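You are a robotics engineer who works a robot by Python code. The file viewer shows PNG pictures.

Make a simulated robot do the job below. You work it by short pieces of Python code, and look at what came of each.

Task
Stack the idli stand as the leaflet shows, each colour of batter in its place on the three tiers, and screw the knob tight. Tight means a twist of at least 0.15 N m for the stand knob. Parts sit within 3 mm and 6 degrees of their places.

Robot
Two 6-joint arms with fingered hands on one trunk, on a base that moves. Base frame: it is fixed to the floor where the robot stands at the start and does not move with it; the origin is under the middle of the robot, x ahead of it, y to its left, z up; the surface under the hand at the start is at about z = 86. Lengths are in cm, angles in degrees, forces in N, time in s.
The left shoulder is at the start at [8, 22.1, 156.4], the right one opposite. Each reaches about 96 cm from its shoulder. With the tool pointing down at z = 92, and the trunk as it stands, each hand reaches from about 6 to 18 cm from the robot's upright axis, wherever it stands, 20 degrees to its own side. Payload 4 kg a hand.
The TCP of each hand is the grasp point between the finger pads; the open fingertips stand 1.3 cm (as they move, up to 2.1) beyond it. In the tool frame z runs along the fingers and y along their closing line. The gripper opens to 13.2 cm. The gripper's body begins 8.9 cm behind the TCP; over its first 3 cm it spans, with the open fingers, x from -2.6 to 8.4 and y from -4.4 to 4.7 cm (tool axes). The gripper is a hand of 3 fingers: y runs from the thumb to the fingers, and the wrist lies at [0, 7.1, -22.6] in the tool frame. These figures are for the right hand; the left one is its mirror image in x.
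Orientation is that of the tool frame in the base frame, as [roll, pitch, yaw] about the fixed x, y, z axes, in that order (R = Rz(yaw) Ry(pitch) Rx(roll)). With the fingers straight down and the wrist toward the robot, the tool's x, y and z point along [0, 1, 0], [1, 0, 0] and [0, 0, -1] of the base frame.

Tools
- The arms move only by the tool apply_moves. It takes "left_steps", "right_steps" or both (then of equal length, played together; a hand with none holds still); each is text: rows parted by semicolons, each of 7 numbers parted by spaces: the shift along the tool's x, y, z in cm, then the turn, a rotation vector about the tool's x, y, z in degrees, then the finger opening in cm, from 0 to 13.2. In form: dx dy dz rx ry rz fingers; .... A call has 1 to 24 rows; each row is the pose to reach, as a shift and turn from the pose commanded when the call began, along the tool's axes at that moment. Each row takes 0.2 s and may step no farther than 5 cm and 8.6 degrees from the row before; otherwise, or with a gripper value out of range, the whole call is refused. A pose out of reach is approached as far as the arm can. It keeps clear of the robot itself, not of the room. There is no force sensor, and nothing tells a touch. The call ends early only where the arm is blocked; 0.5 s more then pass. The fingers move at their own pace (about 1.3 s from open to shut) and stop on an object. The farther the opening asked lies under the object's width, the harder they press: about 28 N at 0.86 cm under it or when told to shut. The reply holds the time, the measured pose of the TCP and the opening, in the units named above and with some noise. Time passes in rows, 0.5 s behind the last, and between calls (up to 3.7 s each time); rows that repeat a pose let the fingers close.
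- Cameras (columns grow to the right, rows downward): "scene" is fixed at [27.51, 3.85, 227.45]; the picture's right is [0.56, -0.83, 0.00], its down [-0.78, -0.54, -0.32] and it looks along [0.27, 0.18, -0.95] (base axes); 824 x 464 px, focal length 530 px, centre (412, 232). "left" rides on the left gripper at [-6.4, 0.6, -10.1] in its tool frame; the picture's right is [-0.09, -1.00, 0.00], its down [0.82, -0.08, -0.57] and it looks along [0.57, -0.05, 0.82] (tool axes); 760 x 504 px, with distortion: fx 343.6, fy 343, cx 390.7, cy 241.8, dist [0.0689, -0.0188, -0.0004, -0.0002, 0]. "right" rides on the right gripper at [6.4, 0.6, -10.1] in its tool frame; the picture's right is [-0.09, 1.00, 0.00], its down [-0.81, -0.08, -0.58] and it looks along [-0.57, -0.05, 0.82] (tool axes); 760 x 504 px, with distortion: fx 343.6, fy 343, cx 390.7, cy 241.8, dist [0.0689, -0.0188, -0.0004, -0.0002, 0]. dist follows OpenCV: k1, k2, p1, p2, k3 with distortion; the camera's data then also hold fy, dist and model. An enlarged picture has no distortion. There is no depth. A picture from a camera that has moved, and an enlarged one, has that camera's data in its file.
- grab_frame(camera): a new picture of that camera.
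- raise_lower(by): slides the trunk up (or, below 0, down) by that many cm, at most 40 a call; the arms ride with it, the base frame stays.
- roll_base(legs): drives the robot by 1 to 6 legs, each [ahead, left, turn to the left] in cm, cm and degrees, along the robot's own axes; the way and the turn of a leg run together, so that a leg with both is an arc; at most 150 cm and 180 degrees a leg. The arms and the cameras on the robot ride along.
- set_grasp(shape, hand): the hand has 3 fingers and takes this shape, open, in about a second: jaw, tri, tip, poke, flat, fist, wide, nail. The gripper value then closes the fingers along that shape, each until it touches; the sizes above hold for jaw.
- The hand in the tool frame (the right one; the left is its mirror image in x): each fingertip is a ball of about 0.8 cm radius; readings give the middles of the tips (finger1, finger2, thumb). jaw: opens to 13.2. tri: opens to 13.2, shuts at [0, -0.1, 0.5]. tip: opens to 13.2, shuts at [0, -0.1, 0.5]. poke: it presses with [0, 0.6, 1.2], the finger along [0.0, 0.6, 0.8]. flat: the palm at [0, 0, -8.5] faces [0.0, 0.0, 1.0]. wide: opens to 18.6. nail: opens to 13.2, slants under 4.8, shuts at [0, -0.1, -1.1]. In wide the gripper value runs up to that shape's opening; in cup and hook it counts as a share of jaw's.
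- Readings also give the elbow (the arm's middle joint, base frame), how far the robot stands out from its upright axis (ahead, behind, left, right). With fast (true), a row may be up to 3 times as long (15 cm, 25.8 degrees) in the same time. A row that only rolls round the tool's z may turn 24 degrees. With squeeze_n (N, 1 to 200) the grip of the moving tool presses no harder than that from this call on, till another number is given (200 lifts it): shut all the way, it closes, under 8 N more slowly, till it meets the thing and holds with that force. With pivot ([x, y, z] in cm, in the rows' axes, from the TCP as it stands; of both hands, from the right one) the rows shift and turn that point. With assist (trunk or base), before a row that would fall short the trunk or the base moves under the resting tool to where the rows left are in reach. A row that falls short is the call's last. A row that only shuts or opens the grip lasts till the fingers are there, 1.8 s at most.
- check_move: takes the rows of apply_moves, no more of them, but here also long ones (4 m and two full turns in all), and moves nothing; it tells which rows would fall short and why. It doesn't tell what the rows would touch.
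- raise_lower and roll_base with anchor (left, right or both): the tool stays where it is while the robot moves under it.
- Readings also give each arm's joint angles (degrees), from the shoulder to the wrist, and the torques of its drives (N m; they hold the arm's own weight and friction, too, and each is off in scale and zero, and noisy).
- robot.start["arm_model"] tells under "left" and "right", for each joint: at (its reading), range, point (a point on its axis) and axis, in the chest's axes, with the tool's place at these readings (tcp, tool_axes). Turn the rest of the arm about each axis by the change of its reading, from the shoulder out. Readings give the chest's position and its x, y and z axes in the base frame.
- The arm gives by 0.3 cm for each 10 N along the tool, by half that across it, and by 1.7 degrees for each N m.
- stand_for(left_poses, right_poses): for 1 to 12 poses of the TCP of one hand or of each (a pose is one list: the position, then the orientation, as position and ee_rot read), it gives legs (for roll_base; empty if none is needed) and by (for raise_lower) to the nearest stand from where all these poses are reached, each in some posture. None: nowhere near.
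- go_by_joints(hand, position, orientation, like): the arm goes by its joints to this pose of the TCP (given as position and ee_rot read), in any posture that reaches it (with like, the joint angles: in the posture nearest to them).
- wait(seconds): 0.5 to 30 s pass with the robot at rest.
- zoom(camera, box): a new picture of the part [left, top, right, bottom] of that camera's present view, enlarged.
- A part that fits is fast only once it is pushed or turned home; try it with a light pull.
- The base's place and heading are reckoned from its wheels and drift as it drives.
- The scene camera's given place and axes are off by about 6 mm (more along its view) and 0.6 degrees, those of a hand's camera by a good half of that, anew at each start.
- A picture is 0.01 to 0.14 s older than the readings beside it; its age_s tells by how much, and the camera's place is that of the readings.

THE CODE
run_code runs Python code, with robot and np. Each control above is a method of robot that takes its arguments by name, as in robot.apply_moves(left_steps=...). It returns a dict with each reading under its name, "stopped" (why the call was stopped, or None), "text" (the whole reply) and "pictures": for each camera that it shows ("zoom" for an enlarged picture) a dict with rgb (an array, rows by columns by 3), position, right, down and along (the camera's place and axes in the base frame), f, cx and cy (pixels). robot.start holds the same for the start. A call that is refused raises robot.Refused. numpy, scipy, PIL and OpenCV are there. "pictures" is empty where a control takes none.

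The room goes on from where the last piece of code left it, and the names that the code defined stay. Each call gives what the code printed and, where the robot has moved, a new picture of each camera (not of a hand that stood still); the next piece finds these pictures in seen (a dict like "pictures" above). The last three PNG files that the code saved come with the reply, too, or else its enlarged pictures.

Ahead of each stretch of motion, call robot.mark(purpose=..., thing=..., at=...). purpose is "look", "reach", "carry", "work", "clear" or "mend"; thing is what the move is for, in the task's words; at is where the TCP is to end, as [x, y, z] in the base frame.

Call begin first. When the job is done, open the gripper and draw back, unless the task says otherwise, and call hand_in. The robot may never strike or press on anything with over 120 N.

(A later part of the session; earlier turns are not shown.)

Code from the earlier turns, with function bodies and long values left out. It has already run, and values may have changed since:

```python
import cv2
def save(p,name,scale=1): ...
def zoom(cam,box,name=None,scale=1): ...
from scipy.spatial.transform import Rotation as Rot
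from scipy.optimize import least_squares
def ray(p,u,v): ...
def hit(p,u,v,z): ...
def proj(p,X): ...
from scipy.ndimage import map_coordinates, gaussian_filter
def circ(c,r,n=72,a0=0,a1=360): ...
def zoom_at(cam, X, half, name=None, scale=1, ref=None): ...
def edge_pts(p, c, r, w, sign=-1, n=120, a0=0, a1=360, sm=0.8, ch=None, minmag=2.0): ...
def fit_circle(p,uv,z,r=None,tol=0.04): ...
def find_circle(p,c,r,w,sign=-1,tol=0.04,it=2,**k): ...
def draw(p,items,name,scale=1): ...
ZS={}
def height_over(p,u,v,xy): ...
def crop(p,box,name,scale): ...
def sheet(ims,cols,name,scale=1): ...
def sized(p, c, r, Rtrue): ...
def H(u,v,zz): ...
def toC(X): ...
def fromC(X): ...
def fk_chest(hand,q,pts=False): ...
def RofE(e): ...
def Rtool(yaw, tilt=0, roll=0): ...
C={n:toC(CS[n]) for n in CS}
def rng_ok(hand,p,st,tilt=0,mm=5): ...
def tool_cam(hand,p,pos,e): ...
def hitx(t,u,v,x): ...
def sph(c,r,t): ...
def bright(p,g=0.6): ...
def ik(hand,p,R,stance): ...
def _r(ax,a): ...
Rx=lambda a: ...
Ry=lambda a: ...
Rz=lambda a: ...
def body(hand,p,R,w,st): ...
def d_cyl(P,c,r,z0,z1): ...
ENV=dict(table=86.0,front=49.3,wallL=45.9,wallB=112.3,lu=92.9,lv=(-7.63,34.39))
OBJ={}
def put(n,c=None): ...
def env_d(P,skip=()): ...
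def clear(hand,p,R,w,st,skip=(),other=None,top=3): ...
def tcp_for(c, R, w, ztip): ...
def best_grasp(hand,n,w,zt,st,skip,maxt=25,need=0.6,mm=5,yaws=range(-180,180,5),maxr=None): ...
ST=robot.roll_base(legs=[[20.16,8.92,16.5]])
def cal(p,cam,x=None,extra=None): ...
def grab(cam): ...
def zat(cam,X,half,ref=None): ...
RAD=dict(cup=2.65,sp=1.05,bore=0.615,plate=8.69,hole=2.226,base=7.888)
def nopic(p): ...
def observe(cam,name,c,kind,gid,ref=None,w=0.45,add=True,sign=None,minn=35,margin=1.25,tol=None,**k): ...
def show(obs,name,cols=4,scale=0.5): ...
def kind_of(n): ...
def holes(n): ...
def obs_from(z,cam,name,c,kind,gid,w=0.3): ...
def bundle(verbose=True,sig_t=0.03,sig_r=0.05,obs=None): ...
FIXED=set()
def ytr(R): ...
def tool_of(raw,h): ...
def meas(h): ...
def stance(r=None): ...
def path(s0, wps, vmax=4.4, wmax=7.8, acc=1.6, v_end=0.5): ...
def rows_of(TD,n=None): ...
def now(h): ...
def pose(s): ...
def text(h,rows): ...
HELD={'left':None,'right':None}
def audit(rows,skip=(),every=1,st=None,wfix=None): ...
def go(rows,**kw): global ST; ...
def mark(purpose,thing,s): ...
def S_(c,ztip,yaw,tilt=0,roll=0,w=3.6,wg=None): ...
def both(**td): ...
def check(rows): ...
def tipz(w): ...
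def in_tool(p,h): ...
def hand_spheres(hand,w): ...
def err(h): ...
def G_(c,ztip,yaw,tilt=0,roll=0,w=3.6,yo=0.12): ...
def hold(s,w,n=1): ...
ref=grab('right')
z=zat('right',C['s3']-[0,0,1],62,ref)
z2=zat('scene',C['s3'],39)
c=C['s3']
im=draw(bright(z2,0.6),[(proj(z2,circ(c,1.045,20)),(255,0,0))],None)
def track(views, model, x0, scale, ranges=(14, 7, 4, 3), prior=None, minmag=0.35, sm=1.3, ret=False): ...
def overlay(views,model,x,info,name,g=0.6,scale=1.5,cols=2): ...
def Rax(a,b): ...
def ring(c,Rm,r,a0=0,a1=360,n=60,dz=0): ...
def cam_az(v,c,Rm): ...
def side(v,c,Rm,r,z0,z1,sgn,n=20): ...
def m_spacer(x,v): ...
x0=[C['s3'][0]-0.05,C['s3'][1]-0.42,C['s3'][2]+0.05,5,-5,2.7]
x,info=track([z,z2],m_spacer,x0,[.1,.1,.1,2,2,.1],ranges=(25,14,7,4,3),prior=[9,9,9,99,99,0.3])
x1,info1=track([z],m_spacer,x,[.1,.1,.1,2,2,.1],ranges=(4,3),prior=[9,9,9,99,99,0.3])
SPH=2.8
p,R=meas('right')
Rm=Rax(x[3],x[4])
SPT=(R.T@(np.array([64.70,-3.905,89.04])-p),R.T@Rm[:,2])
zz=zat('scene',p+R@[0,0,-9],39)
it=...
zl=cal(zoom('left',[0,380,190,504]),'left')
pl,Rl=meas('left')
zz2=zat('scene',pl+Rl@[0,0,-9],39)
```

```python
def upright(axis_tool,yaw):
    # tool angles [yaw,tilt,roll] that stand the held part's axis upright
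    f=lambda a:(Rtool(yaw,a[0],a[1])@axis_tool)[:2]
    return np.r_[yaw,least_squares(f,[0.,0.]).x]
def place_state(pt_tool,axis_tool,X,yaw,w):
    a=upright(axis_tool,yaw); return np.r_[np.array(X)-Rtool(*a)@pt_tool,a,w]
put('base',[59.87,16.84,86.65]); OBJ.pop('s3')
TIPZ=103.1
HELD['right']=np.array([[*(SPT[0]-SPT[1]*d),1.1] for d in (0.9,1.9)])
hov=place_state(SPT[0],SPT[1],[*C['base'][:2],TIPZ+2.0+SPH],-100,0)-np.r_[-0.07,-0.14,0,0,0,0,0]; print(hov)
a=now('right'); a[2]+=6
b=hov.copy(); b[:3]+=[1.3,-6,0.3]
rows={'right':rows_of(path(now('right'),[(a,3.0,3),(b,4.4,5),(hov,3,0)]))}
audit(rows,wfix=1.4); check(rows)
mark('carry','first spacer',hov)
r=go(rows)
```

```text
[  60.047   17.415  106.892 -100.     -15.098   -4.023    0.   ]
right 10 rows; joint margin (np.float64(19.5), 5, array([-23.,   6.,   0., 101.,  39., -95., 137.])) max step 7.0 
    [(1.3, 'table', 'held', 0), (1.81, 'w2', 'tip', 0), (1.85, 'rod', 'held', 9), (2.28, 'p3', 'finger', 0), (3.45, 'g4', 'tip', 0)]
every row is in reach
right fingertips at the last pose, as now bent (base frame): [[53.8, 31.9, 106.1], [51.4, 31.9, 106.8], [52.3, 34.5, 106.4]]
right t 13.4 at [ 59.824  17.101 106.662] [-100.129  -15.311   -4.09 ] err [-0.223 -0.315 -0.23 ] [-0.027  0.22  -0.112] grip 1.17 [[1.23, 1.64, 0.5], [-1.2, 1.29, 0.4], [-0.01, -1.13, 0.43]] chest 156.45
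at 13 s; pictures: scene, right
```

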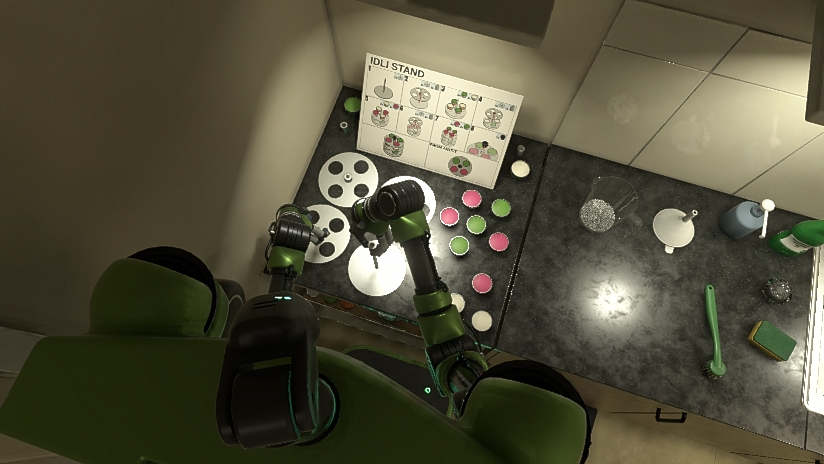

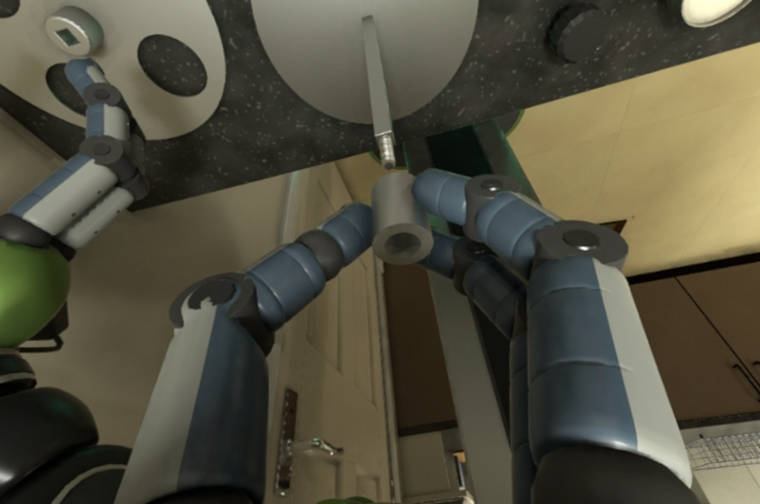

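```python
print(err('right'))
p,R=meas('right'); top=p+R@SPT[0]; ref=grab('right')
zr=zat('right',[*C['base'][:2],104.2],85,ref); zr2=zat('right',[*C['base'][:2],101.5],42,ref); zs=zat('scene',[*C['base'][:2],103],39)
save(bright(zr,0.7),'a.png',1.8); save(bright(zr2,0.8),'b.png',1.8); crop(bright(zs,0.8),(312,132,512,332),'c.png',5)
```

```text
[-0.223 -0.315 -0.23  -0.129 -0.212 -0.068  0.   ]
at 13 s; pictures: a.png, b.png, c.png
```

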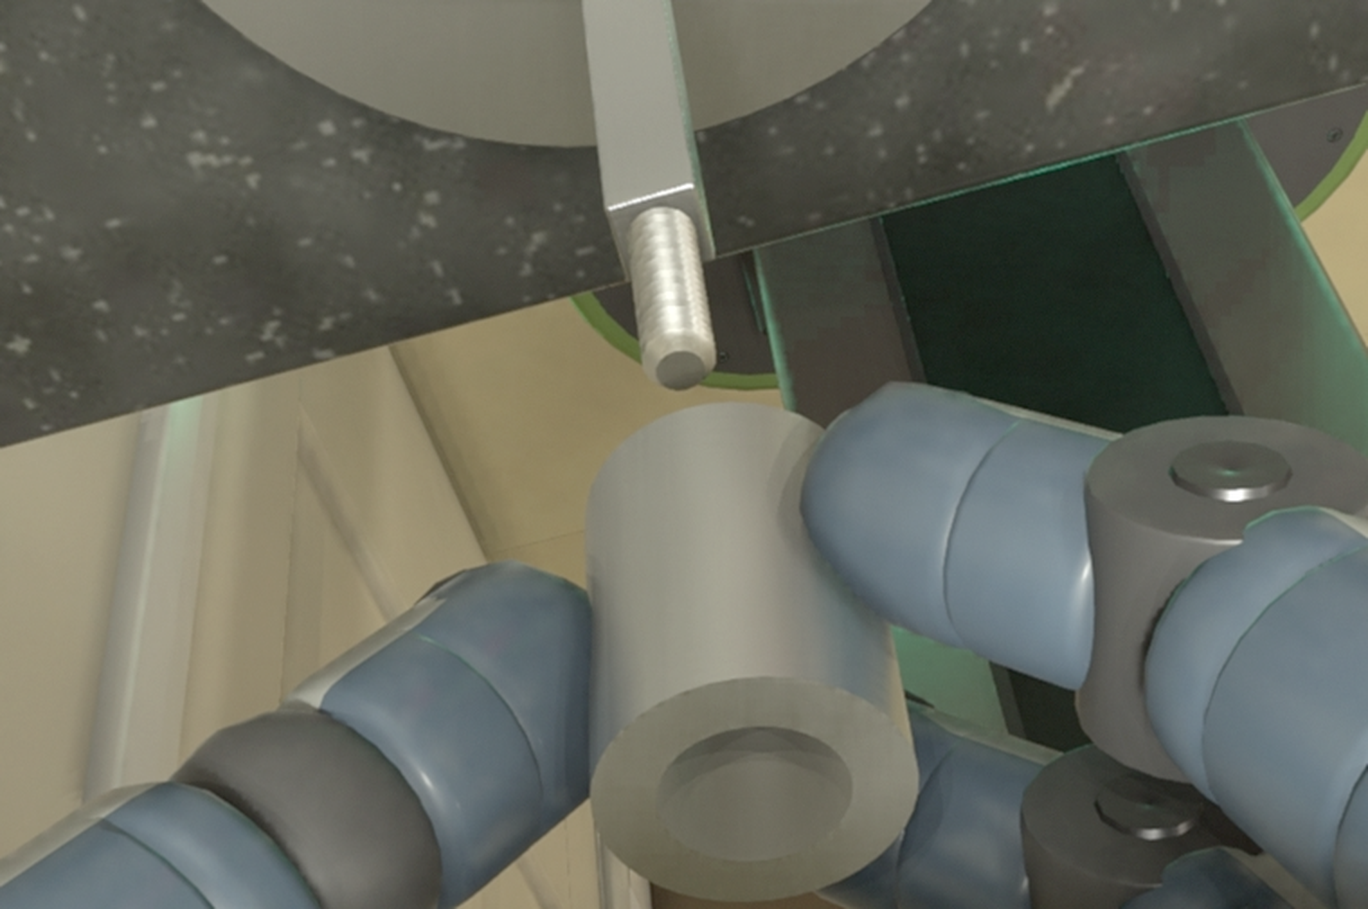

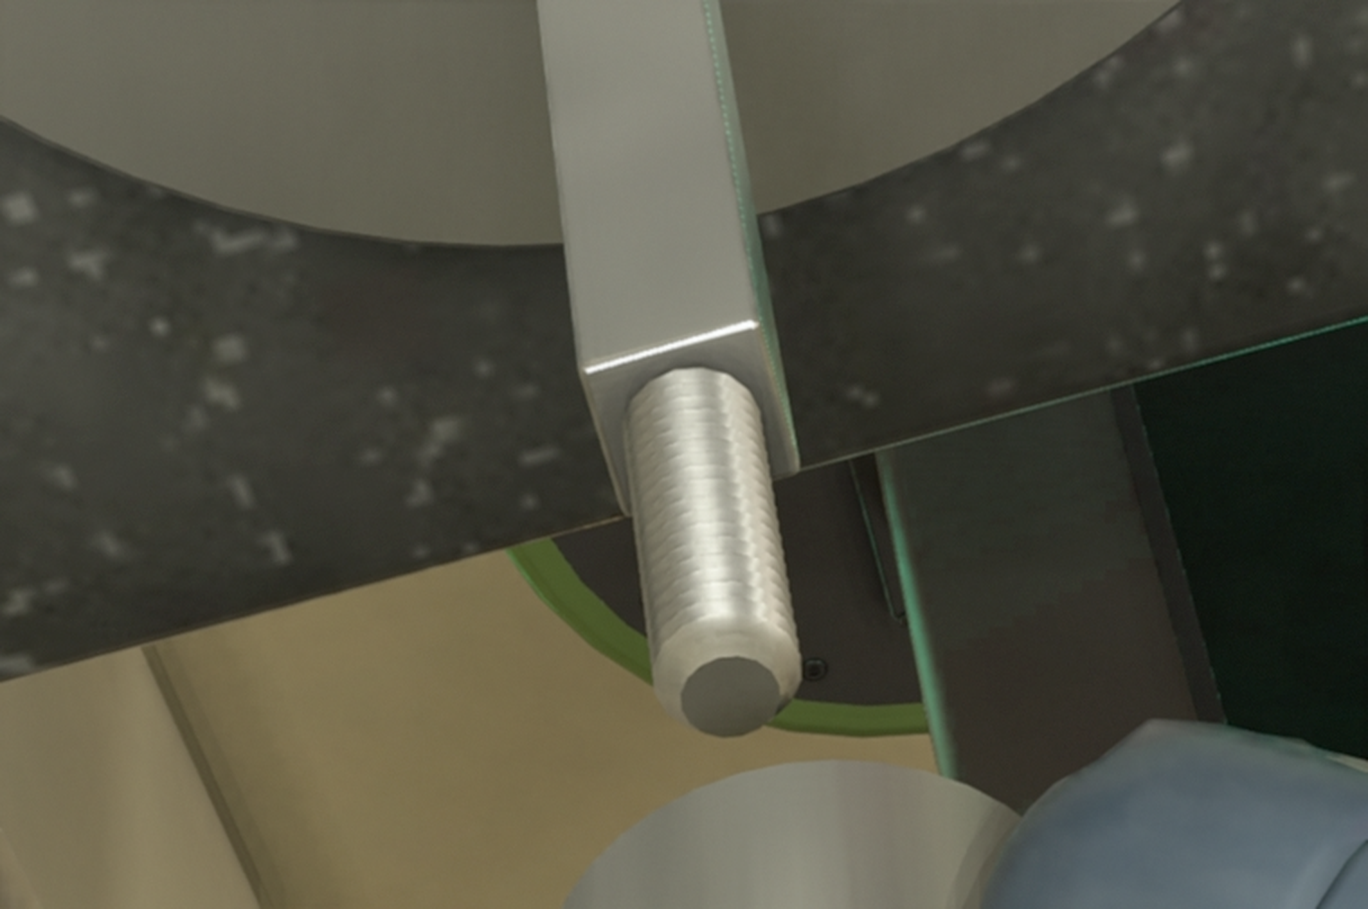

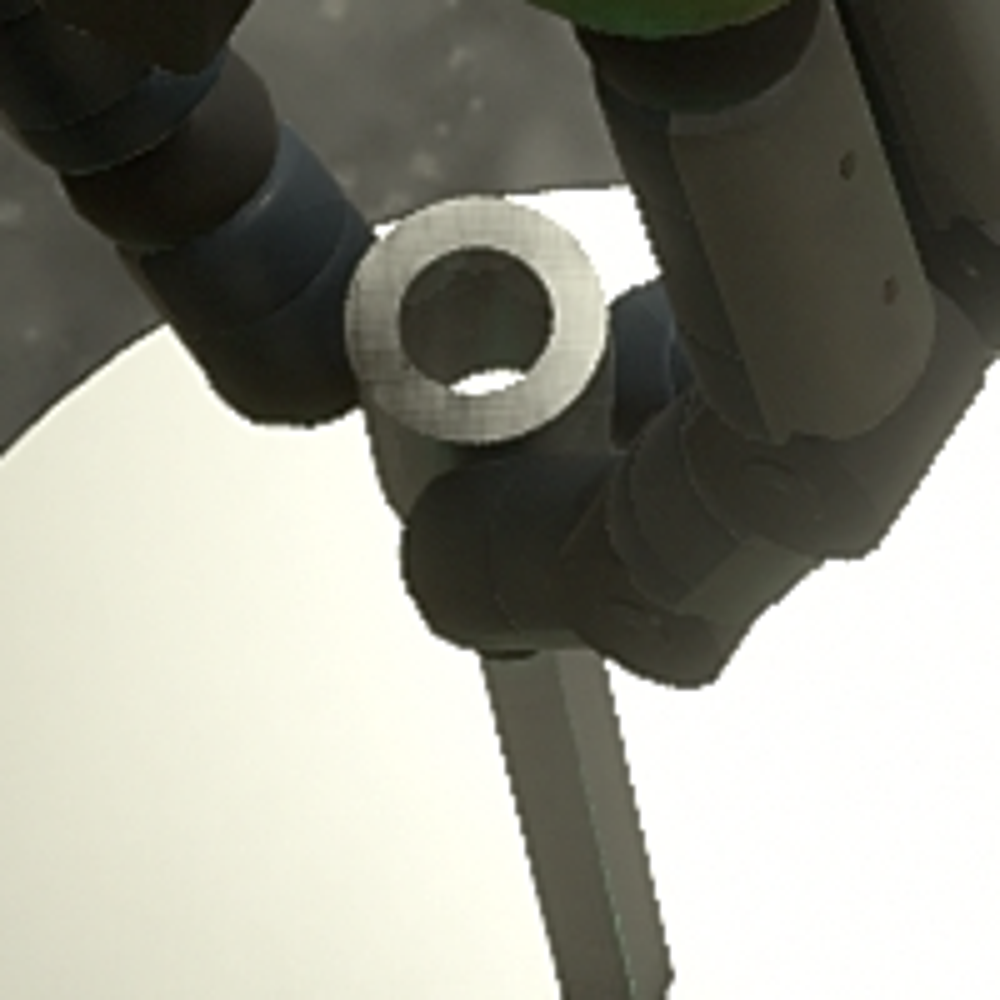

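```python
FIXED|={'s3'}
oo=[]
o=observe('right','base',C['base'],'base','R3',ref,w=0.25,a0=100,a1=260); oo.append(o); print(o['c'],o['R'],len(o['uv']))
for i in range(4):
    o=observe('right',f'P1h{i}',holes('P1')[i],'hole','R3',ref,w=0.35); oo.append(o)
    if o: print(i,o['c']-holes('P1')[i],o['R'],len(o['uv']),o['ok'])
o=observe('right','P1',C['P1'],'plate','R3',ref,w=0.3,a0=160,a1=300); oo.append(o); print(o['c']-C['P1'],o['R'],len(o['uv']),o['ok'])
for n in ('p3','w4','g4','g3','p2','g2'):
    o=observe('scene',n,C[n],'cup','S',w=0.3); print(n,o['c']-C[n],o['R'],len(o['uv']),o['ok'])
show(oo,'a.png',3)
x,idx=bundle(1); print(C['base'])
```

```text
[59.864 16.801 86.65 ] 7.88889357091033 111
0 [-0.049 -0.031  0.   ] 2.242285991478001 21 False
1 [-0.062 -0.038  0.   ] 2.2413818662860416 53 True
2 [-0.058 -0.043  0.   ] 2.2377752591997915 120 True
[-0.037 -0.024  0.   ] 8.713336839068349 88 True
p3 [0.021 0.    0.   ] 2.6541721009619894 120 True
w4 [ 0.003 -0.003  0.   ] 2.6521497856457827 120 True
g4 [0.003 0.002 0.   ] 2.6608985334465656 120 True
g3 [0.003 0.003 0.   ] 2.659018312450313 120 True
p2 [ 0.003 -0.004  0.   ] 2.6549097573935576 120 True
g2 [ 0.007 -0.001  0.   ] 2.6548348293409845 120 True
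scene [ 0.021  0.112 -0.091 -0.643  0.2   -0.433] +- [0.057 0.06  0.077 0.16  0.158 0.161]
left [ 0.182 -0.1   -0.163 -0.108  0.242 -0.204] +- [0.043 0.07  0.065 0.053 0.071 0.068]
right [ 0.358  0.091 -0.167  0.02   0.083 -0.591] +- [0.048 0.072 0.066 0.029 0.064 0.078]
ep0 [-0.168 -0.151  0.19 ] +- [0.051 0.088 0.064]
gL0 [ 0.032  0.033 -0.017 -0.013  0.024 -0.03 ] +- [0.041 0.045 0.047 0.027 0.027 0.024]
gL1 [-0.014 -0.025  0.007  0.013 -0.016  0.017] +- [0.043 0.041 0.041 0.027 0.027 0.023]
gL2 [-0.017  0.016  0.006 -0.011 -0.008  0.01 ] +- [0.042 0.04  0.041 0.029 0.029 0.023]
gR0 [-0.036 -0.018  0.005  0.012 -0.025  0.044] +- [0.048 0.048 0.047 0.027 0.027 0.025]
gR1 [ 0.025 -0.007 -0.033 -0.006  0.012 -0.023] +- [0.043 0.04  0.036 0.027 0.027 0.021]
gR2 [ 0.04  -0.002  0.037 -0.005  0.001 -0.018] +- [0.043 0.046 0.044 0.027 0.027 0.023]
gR3 [ 0.003 -0.019 -0.019  0.01   0.011 -0.   ] +- [0.041 0.043 0.041 0.025 0.024 0.024]
aP1 [44.953] +- [0.085]
aP2 [64.907] +- [0.087]
aP3 [-5.066] +- [0.097]
zcup [89.488] +- [0.097]
zsp [88.99] +- [0.096]
zplate [86.431] +- [0.097]
zbase [86.658] +- [0.103]
rcup [2.644] +- [0.004]
rsp [1.047] +- [0.002]
rbore [0.615] +- [0.5]
rplate [8.687] +- [0.01]
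rhole [2.241] +- [0.003]
rbase [7.888] +- [0.012]
hr [5.295] +- [0.006]
bias [0.234 0.522 0.219] +- [0.046 0.065 0.098]
worst [(0.33, 'P1h3', 'L2'), (0.37, 'P2', 'L2'), (0.37, 'p4', 'L0'), (0.41, 'P2h2', 'L2'), (0.42, 'P3', 'L2'), (0.48, 'w4', 'S')]
[59.88  16.829 86.658]
at 13 s; pictures: a.png
```

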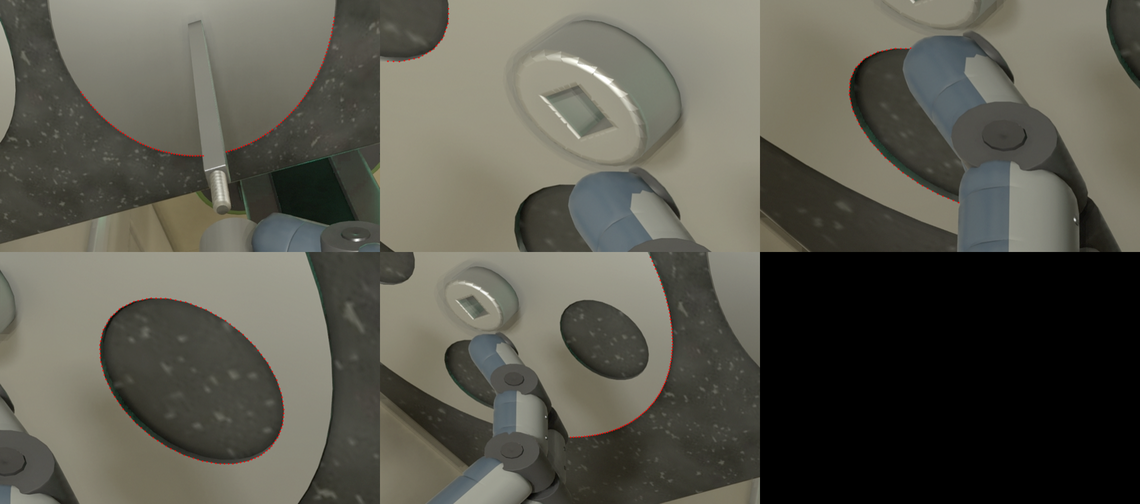

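```python
def recal(z): return cal(z['raw'],z['cam'])
zr,zr2,zs=recal(zr),recal(zr2),recal(zs); zs0=cal(ZS['base'],'scene'); zb=recal(oo[0]['z'])
def seg(a,b,n=15): return np.linspace(np.array(a,float),np.array(b,float),n)
def corners(c,ang,a): return [np.array([c[0],c[1],0])+a*np.sqrt(2)*np.array([np.cos(np.radians(ang+45+90*i)),np.sin(np.radians(ang+45+90*i)),0]) for i in range(4)]
def m_rod(x,v):
    c=x[:2]; K=corners(c,x[2],x[3]); zs_,zt=x[4],x[5]; up=np.array([0,0,1.]); out=[]
    d=np.array([c[0],c[1],0])-v['position']; lat=np.array([-d[1],d[0],0]); s=[(k-[c[0],c[1],0])@lat for k in K]
    lo=v.get('lo',88.)
    for i in (int(np.argmin(s)),int(np.argmax(s))): out.append((seg(K[i]+up*lo,K[i]+up*(zs_-v.get('cut',0.4)),30),0,1))
    if not v.get('cut'):
        out.append((ring([c[0],c[1],zt],np.eye(3),x[6],n=30),0,1))
        if v['cam']!='scene':
            for sg in (-1,1): out.append((side(v,np.array([c[0],c[1],0]),np.eye(3),x[7],zt-0.9,zt-0.3,sg,8),0,0.7))
            near=int(np.argmin([(K[i]+K[(i+1)%4])@d for i in range(4)]))
            A,B=K[near],K[(near+1)%4]; out.append((seg(A*.85+B*.15+up*zs_,A*.15+B*.85+up*zs_,12),0,0.5))
    return out
zr2['lo']=97.; zb['cut']=0.4; zs['cut']=3.0
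x0=[59.88,16.83,0,0.4,101.1,103.1,0.2,0.3]
xr,info=track([zr2,zs0,zb,zs],m_rod,x0,[.1,.1,3,.05,.1,.1,.05,.05],ranges=(16,9,5,3,3)); print(xr,info['rms'],info['n'],info['sd'])
overlay([zr2,zs0,zb,zs],m_rod,xr,info,'a.png',scale=1.2,g=0.8)
p,R=meas('right'); top=p+R@SPT[0]; print('expected top',top)
xs,info=track([zr,zs],m_spacer,[*top,0,0,2.8],[.1,.1,.1,2,2,.1],ranges=(12,7,4,3),prior=[9,9,9,99,99,0.3],minmag=0.2); print(xs,info['rms'],info['sd'])
overlay([zr,zs],m_spacer,xs,info,'b.png',scale=1.2)
x1,info=track([zr],m_spacer,xs,[.1,.1,.1,2,2,.1],ranges=(4,3),prior=[9,9,9,99,99,0.3],minmag=0.2); print(x1,info['rms'],info['sd'])
```

```text
[ 5.993e+01  1.679e+01 -5.664e+00  4.124e-01  1.013e+10  1.034e+02  1.945e-01  2.938e-01] 0.2394297408039808 80 None
expected top [ 59.72   16.666 107.671]
[ 59.916  16.704 107.746  -1.573   3.578   2.784] 0.3141244533396061 [0.008 0.003 0.007 0.172 0.186 0.013]
[ 59.908  16.704 107.739  -1.545   3.638   2.791] 0.2944121208365401 [0.025 0.004 0.021 0.177 0.266 0.025]
at 13 s; pictures: a.png, b.png
```

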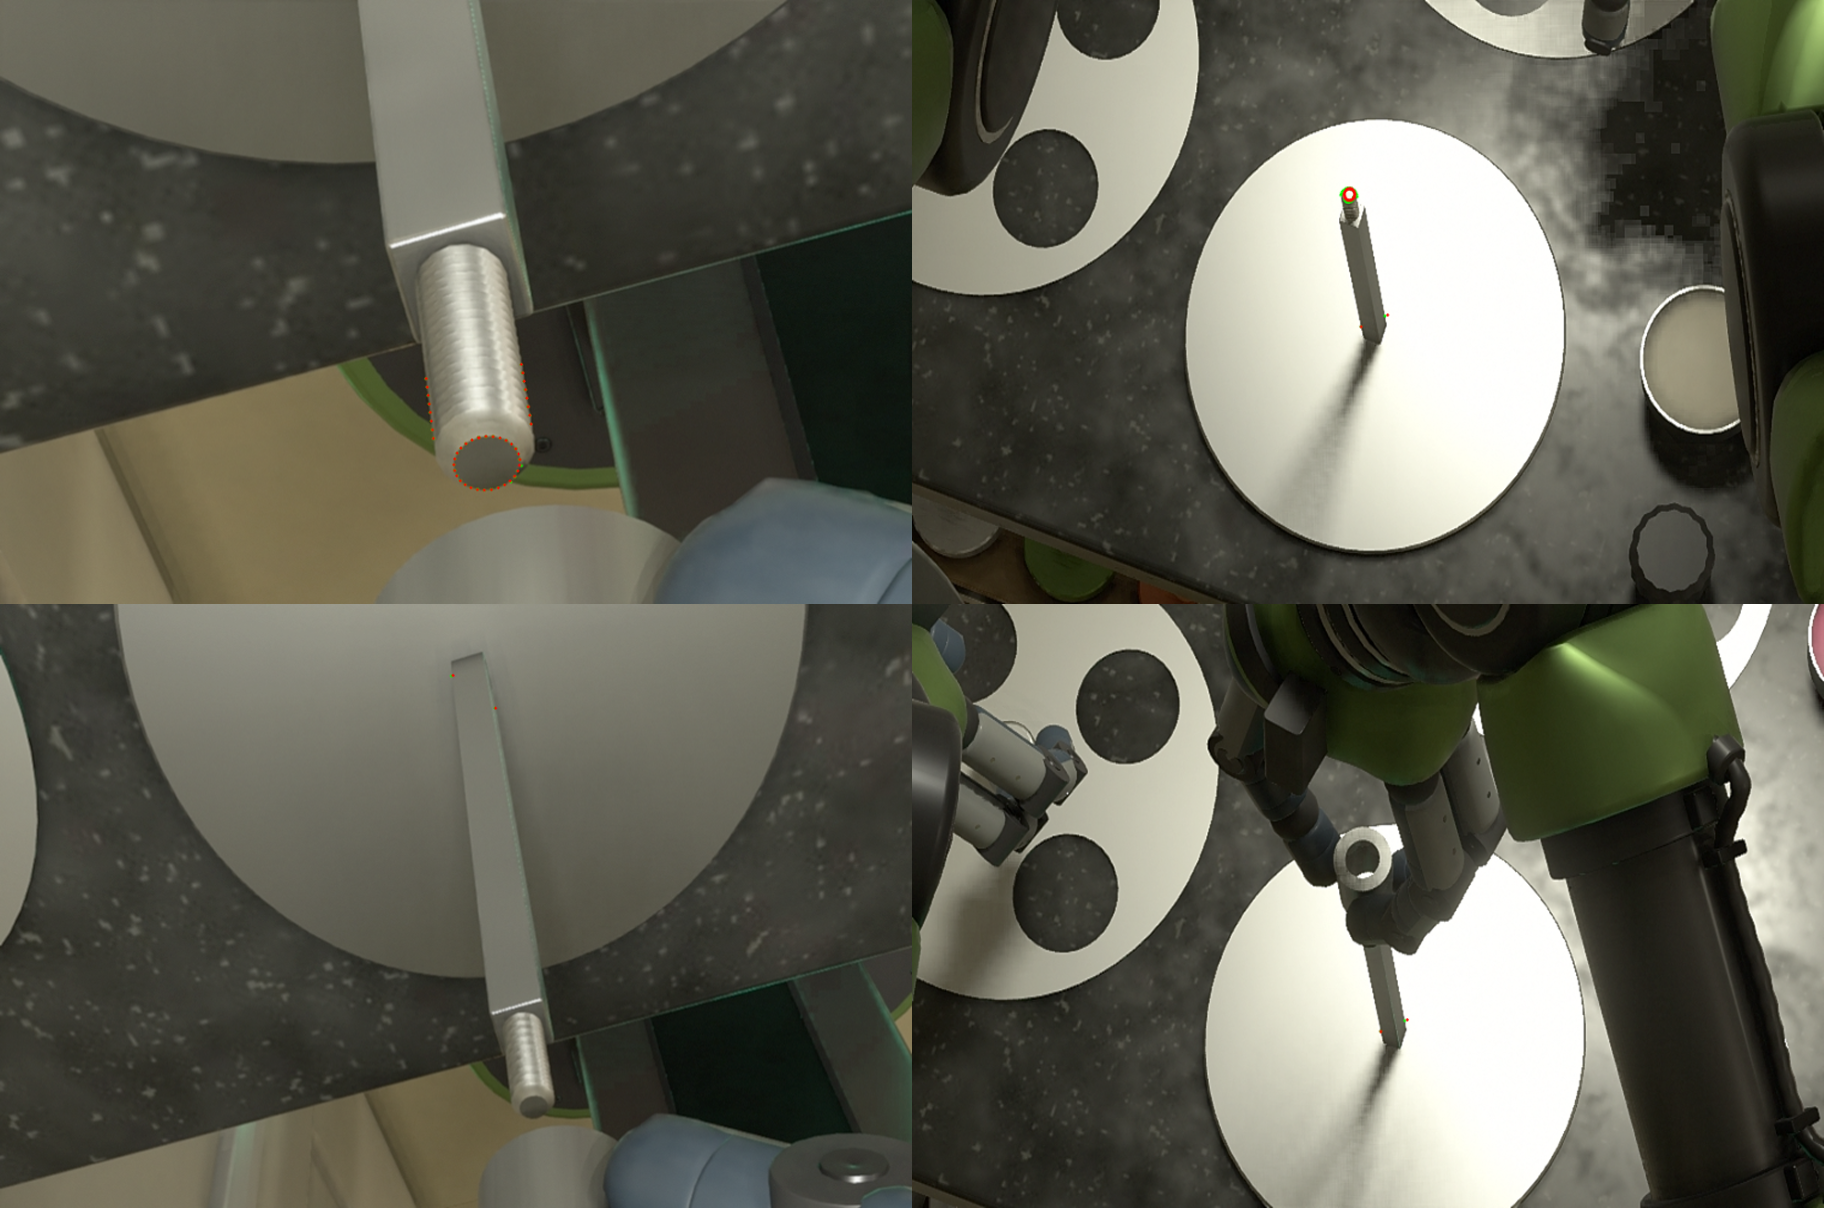

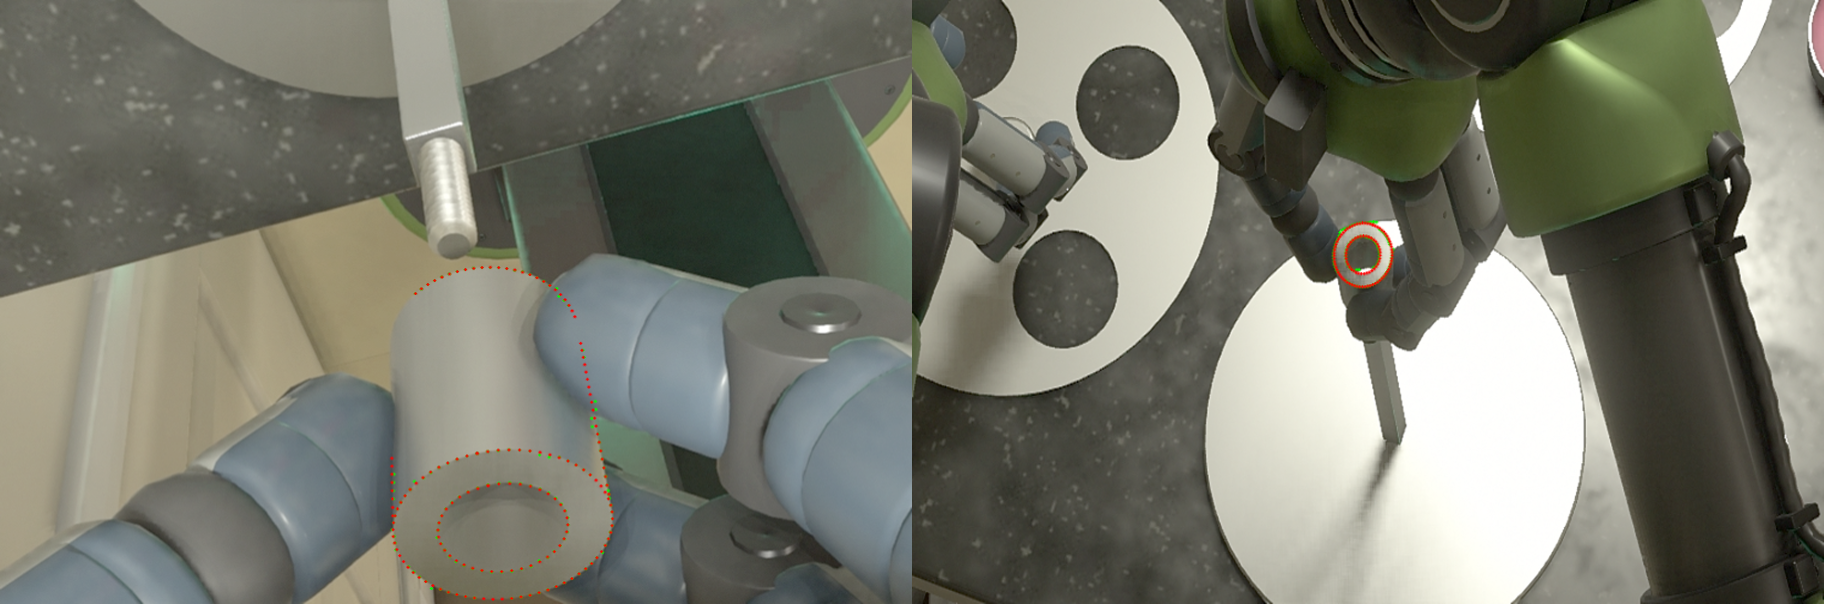

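```python
def m_rod(x,v):
    c=x[:2]; K=corners(c,x[2],x[3]); zs_,zt=x[4],x[5]; up=np.array([0,0,1.]); out=[]
    d=np.array([c[0],c[1],0])-v['position']; lat=np.array([-d[1],d[0],0]); s=[(k-[c[0],c[1],0])@lat for k in K]
    lo=v.get('lo',88.)
    for i in (int(np.argmin(s)),int(np.argmax(s))): out.append((seg(K[i]+up*lo,K[i]+up*(101.2-v.get('cut',0.4)),30),0,1))
    if not v.get('cut'):
        out.append((ring([c[0],c[1],zt],np.eye(3),x[6],n=30) if v['cam']!='scene' else ring([c[0],c[1],zt-0.1],np.eye(3),x[7],-60,100,n=20),0,1))
        if v['cam']!='scene':
            for sg in (-1,1): out.append((side(v,np.array([c[0],c[1],0]),np.eye(3),x[7],zt-0.9,zt-0.3,sg,8),0,0.7))
            near=int(np.argmin([(K[i]+K[(i+1)%4])@d for i in range(4)]))
            A,B=K[near],K[(near+1)%4]; out.append((seg(A*.85+B*.15+up*zs_,A*.15+B*.85+up*zs_,12),0,0.5))
    return out
for uv in [(586/1.8,371/1.8),(756/1.8,322/1.8),(800/1.8,472/1.8),(624/1.8,516/1.8)]: print(hit(zr2,*uv,101.3))
x0=[59.90,16.82,-3,0.39,101.3,103.35,0.195,0.295]
xr,info=track([zr2,zs0,zb,zs],m_rod,x0,[.1,.1,3,.05,.1,.1,.05,.05],ranges=(9,5,3,3),prior=[1,1,10,.1,.3,.5,.05,.05],minmag=0.2); print(xr,info['rms'],info['n'],info['sd'])
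overlay([zr2,zs0,zb,zs],m_rod,xr,info,'a.png',scale=1.2,g=0.8)
```

```text
[ 60.19   17.161 101.3  ]
[ 60.202  16.414 101.3  ]
[ 59.432  16.405 101.3  ]
[ 59.447  17.198 101.3  ]
[ 59.85   16.798   1.683   0.384 101.379 103.252   0.196   0.297] 0.20320903815078162 309 [0.006 0.001 0.486 0.002 0.014 0.009 0.002 0.003]
at 13 s; pictures: a.png
```

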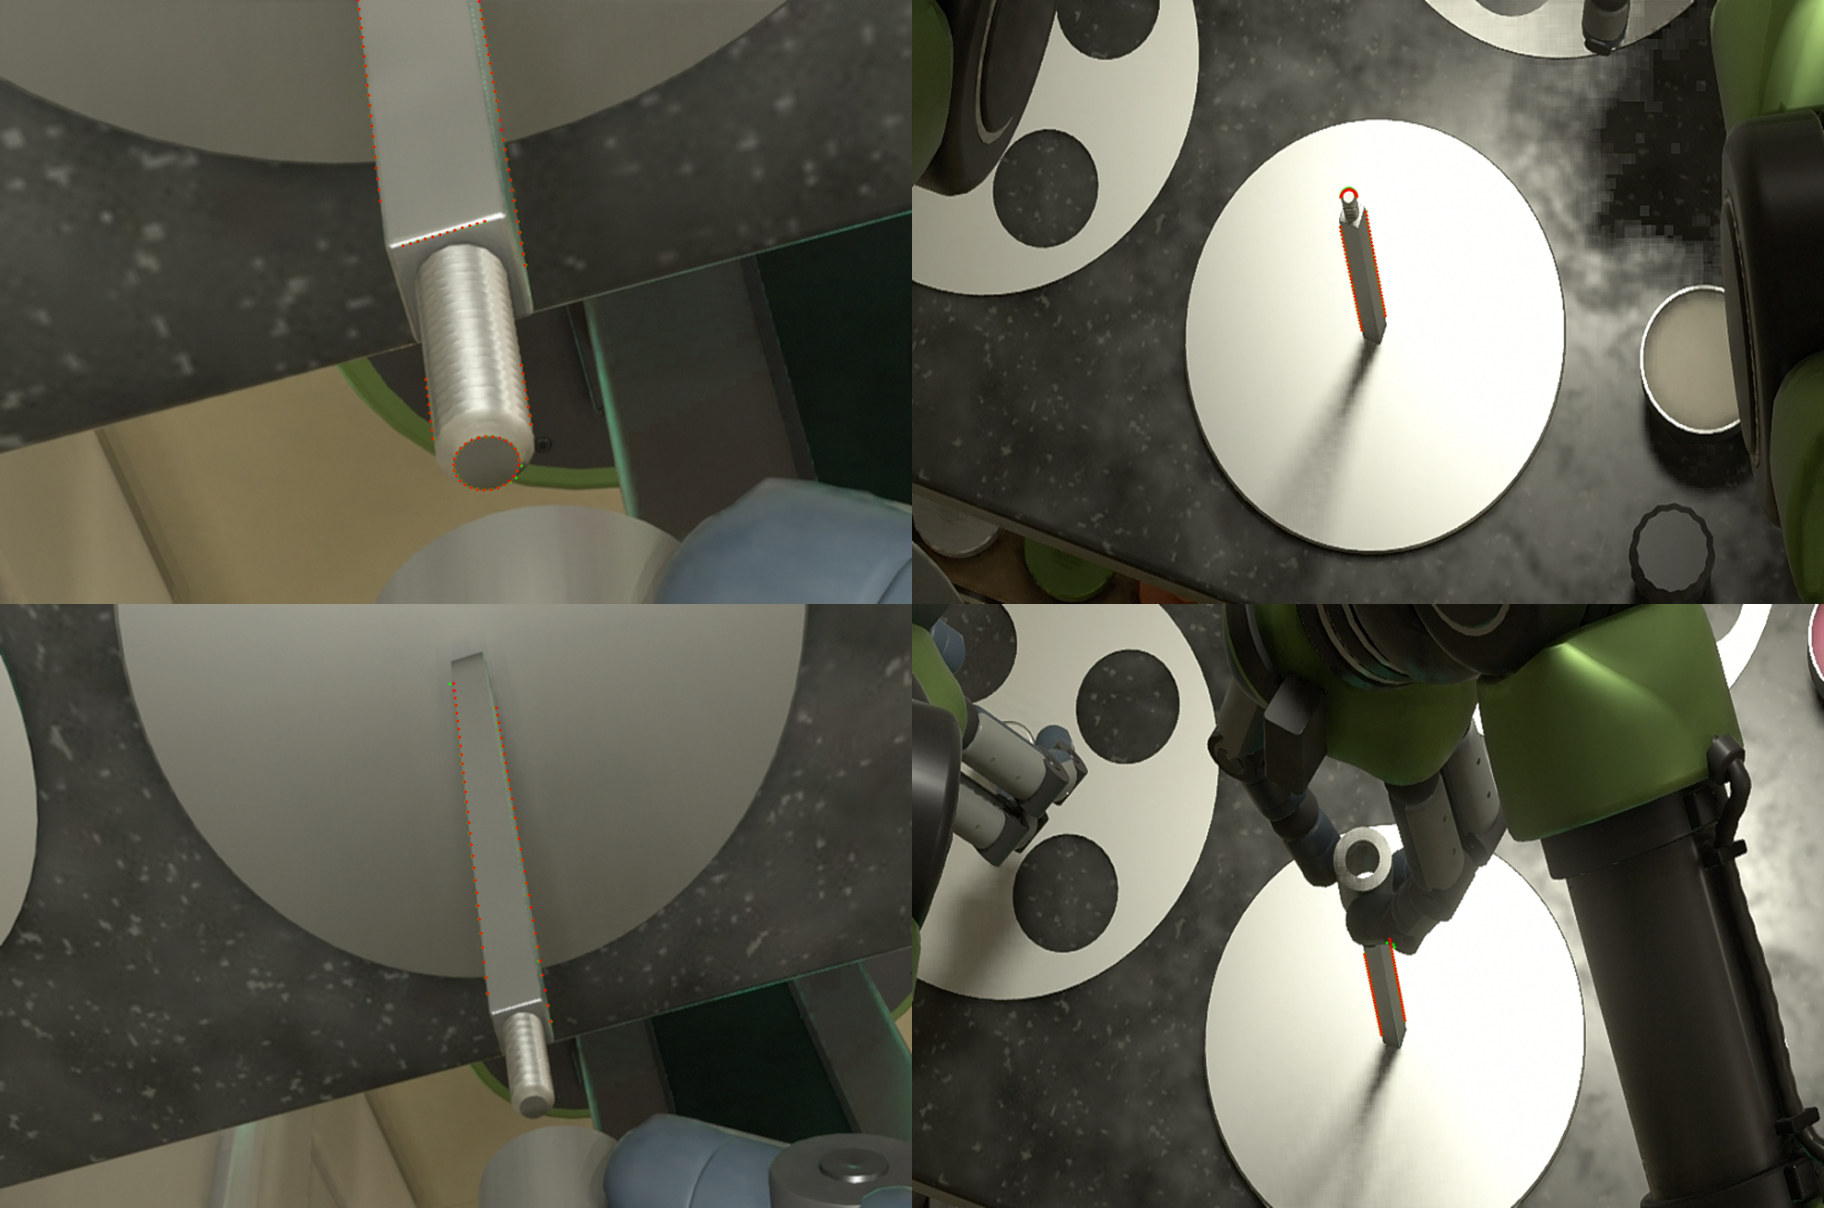

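```python
ROD=np.array([59.855,16.80]); ZSH=101.35; TIPZ=103.25; RODA=0.7
put('base',[*ROD,86.7]); OBJ['rod']=[(C['base'],0.57,86.7,ZSH),(C['base'],0.3,86.7,TIPZ)]; ENV['table']=86.25
def to_tool(h,x):
    p,R=meas(h); return R.T@(np.array(x[:3])-p),R.T@Rax(x[3],x[4])[:,2]
SPT=to_tool('right',xs); print(SPT)
e=err('right')
t1=place_state(SPT[0],SPT[1],[*ROD,102.05+SPH],-100,0)-e
a=t1.copy(); a[2]+=1.9
rows={'right':rows_of(path(now('right'),[(a,1.0,0.4),(t1,0.8,0)]))}; print(rows['right'])
mark('carry','first spacer',t1)
r=go(rows)
def fit_spacer(h,scene=True,name=None,SP=None):
    SP=SPT if SP is None else SP
    p,R=meas(h); top=p+R@SP[0]; ax=R@SP[1]
    V=[zat(h,top-ax*1.6,70)]+([zat('scene',top,39)] if scene else [])
    x,info=track(V,m_spacer,[*top,-np.degrees(ax[1]),np.degrees(ax[0]),2.8],[.1,.1,.1,2,2,.1],ranges=(12,7,4,3),prior=[9,9,9,99,99,0.03],minmag=0.2)
    if name: overlay(V,m_spacer,x,info,name,scale=1.2)
    bot=x[:3]-SPH*Rax(x[3],x[4])[:,2]; print('spacer top',x[:3],'tilt',x[3:5],'bottom',bot,'off rod',bot[:2]-ROD,'rms',round(info['rms'],2),'in tool',to_tool(h,x))
    return x
xs=fit_spacer('right',name='a.png')
```

```text
(array([-0.132,  0.451, -1.058]), array([-0.209,  0.032, -0.977]))
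[[ 60.051  17.465 106.505 -99.949 -13.823  -3.151   0.   ]
 [ 60.054  17.515 106.105 -99.897 -12.507  -2.251   0.   ]
 [ 60.056  17.541 105.415 -99.871 -11.842  -1.796   0.   ]
 [ 60.056  17.541 104.695 -99.871 -11.842  -1.796   0.   ]
 [ 60.056  17.541 104.004 -99.871 -11.842  -1.796   0.   ]]
right t 15.2 at [ 59.94   17.285 103.949] [-99.656 -11.731  -1.754] err [-0.117 -0.256 -0.055] [ 0.022 -0.117  0.206] grip 1.29 [[1.23, 1.64, 0.5], [-1.2, 1.29, 0.4], [-0.08, -1.21, 0.31]] chest 156.45
spacer top [ 59.873  16.831 104.983] tilt [ 1.497 -0.169] bottom [ 59.881  16.904 102.184] off rod [0.026 0.104] rms 0.41 in tool (array([-0.2  ,  0.489, -1.001]), array([-0.202,  0.056, -0.978]))
at 15 s; pictures: scene, right, a.png
```

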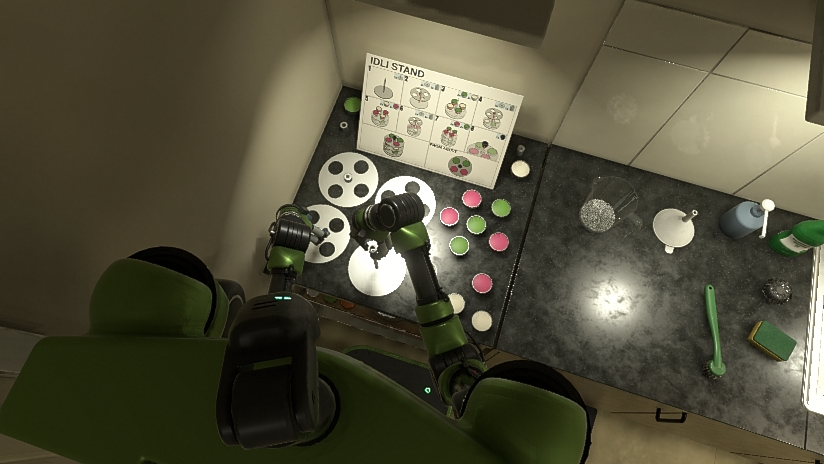

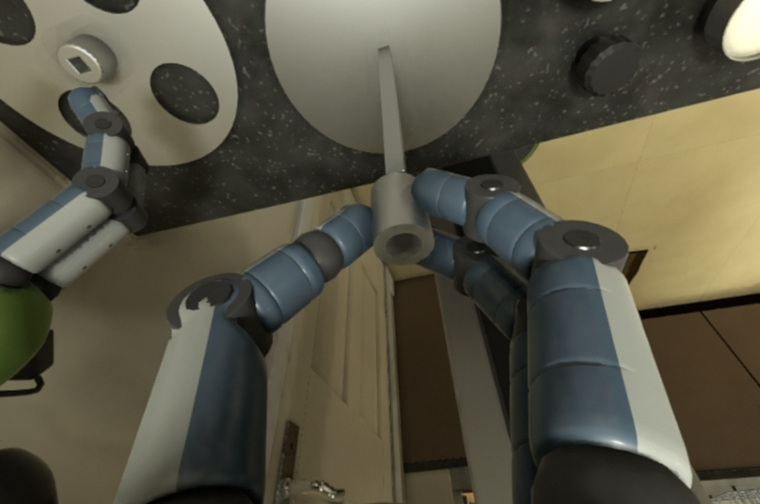

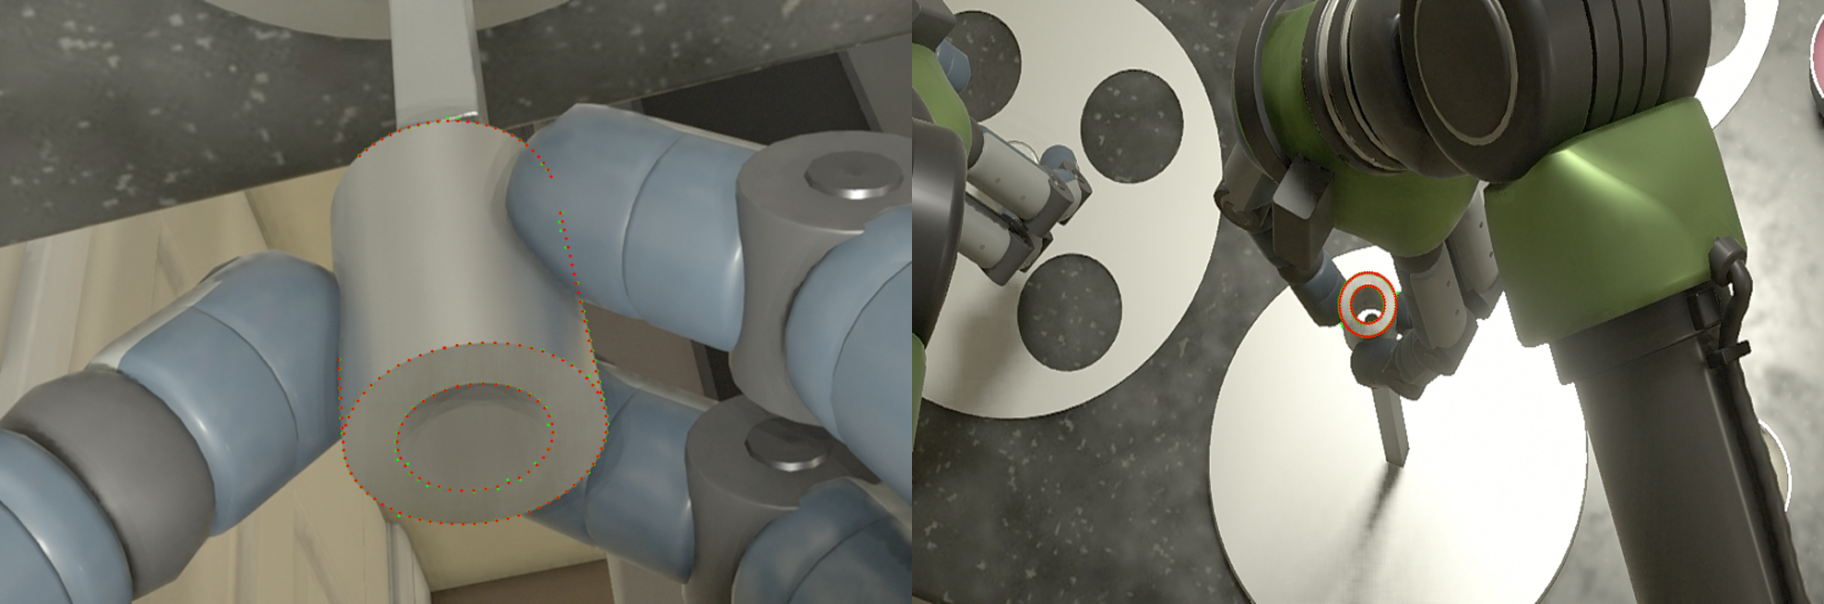

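```python
BASEZ=86.66
def m_stand(x,v):
    # x: shift of the whole stand (3) ; base rim (far side) and the rod's silhouettes
    c=np.array([ROD[0]+x[0],ROD[1]+x[1],0]); up=np.array([0,0,1.]); K=corners(c,RODA,0.387); out=[]
    d=c-v['position']; lat=np.array([-d[1],d[0],0]); s=[(k-c)@lat for k in K]
    for i in (int(np.argmin(s)),int(np.argmax(s))): out.append((seg(K[i]+up*(v.get('lo',88)+x[2]),K[i]+up*(v.get('hi',100.8)+x[2]),30),0,1))
    if v.get('rim'):
        az=np.degrees(np.arctan2(d[1],d[0])); out.append((ring(c+up*(BASEZ+x[2]),np.eye(3),RAD['base'],az-85,az+85,90),0,1.5))
    return out
ref=grab('right')
v1=zat('right',[*ROD,97],42,ref); v1['lo']=96; v1['hi']=100.3
v2=zat('right',[*ROD,87],125,ref); v2['rim']=1; v2['hi']=100
xx,info=track([v1,v2],m_stand,[0,0,0],[.1,.1,.1],ranges=(8,4,3),minmag=0.2); print('now',xx,info['rms'],info['sd'])
overlay([v1,v2],m_stand,xx,info,'a.png',scale=1.2,g=0.8)
zb['rim']=1; zr2['hi']=100.8
xx0,info=track([zr2,zb],m_stand,[0,0,0],[.1,.1,.1],ranges=(8,4,3),minmag=0.2); print('before',xx0,info['rms'],info['sd'])
x1=fit_spacer('right',scene=False)
zs=zat('scene',[*ROD,104],39); u,v=proj(zs,[*ROD,104]).astype(int)
im=draw(zs,[(proj(zs,ring([*ROD,TIPZ],np.eye(3),0.2,n=16)),(255,0,0)),(proj(zs,ring([*ROD,xs[2]],np.eye(3),0.62,n=30)),(0,255,0)),(proj(zs,ring([*ROD,xs[2]],np.eye(3),1.047,n=40)),(0,255,0))],None,10)
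save(im[(v-45)*10:(v+45)*10,(u-45)*10:(u+45)*10],'b.png')
```

```text
now [ 0.151 -0.004  0.01 ] 0.22929678514365875 [0.014 0.002 0.02 ]
before [ 0.034 -0.006  0.063] 0.4941838378866647 [0.021 0.003 0.031]
spacer top [ 59.938  16.819 105.044] tilt [ 1.518 -0.647] bottom [ 59.97   16.893 102.245] off rod [0.115 0.093] rms 0.28 in tool (array([-0.148,  0.492, -1.074]), array([-0.21 ,  0.058, -0.976]))
at 15 s; pictures: a.png, b.png
```

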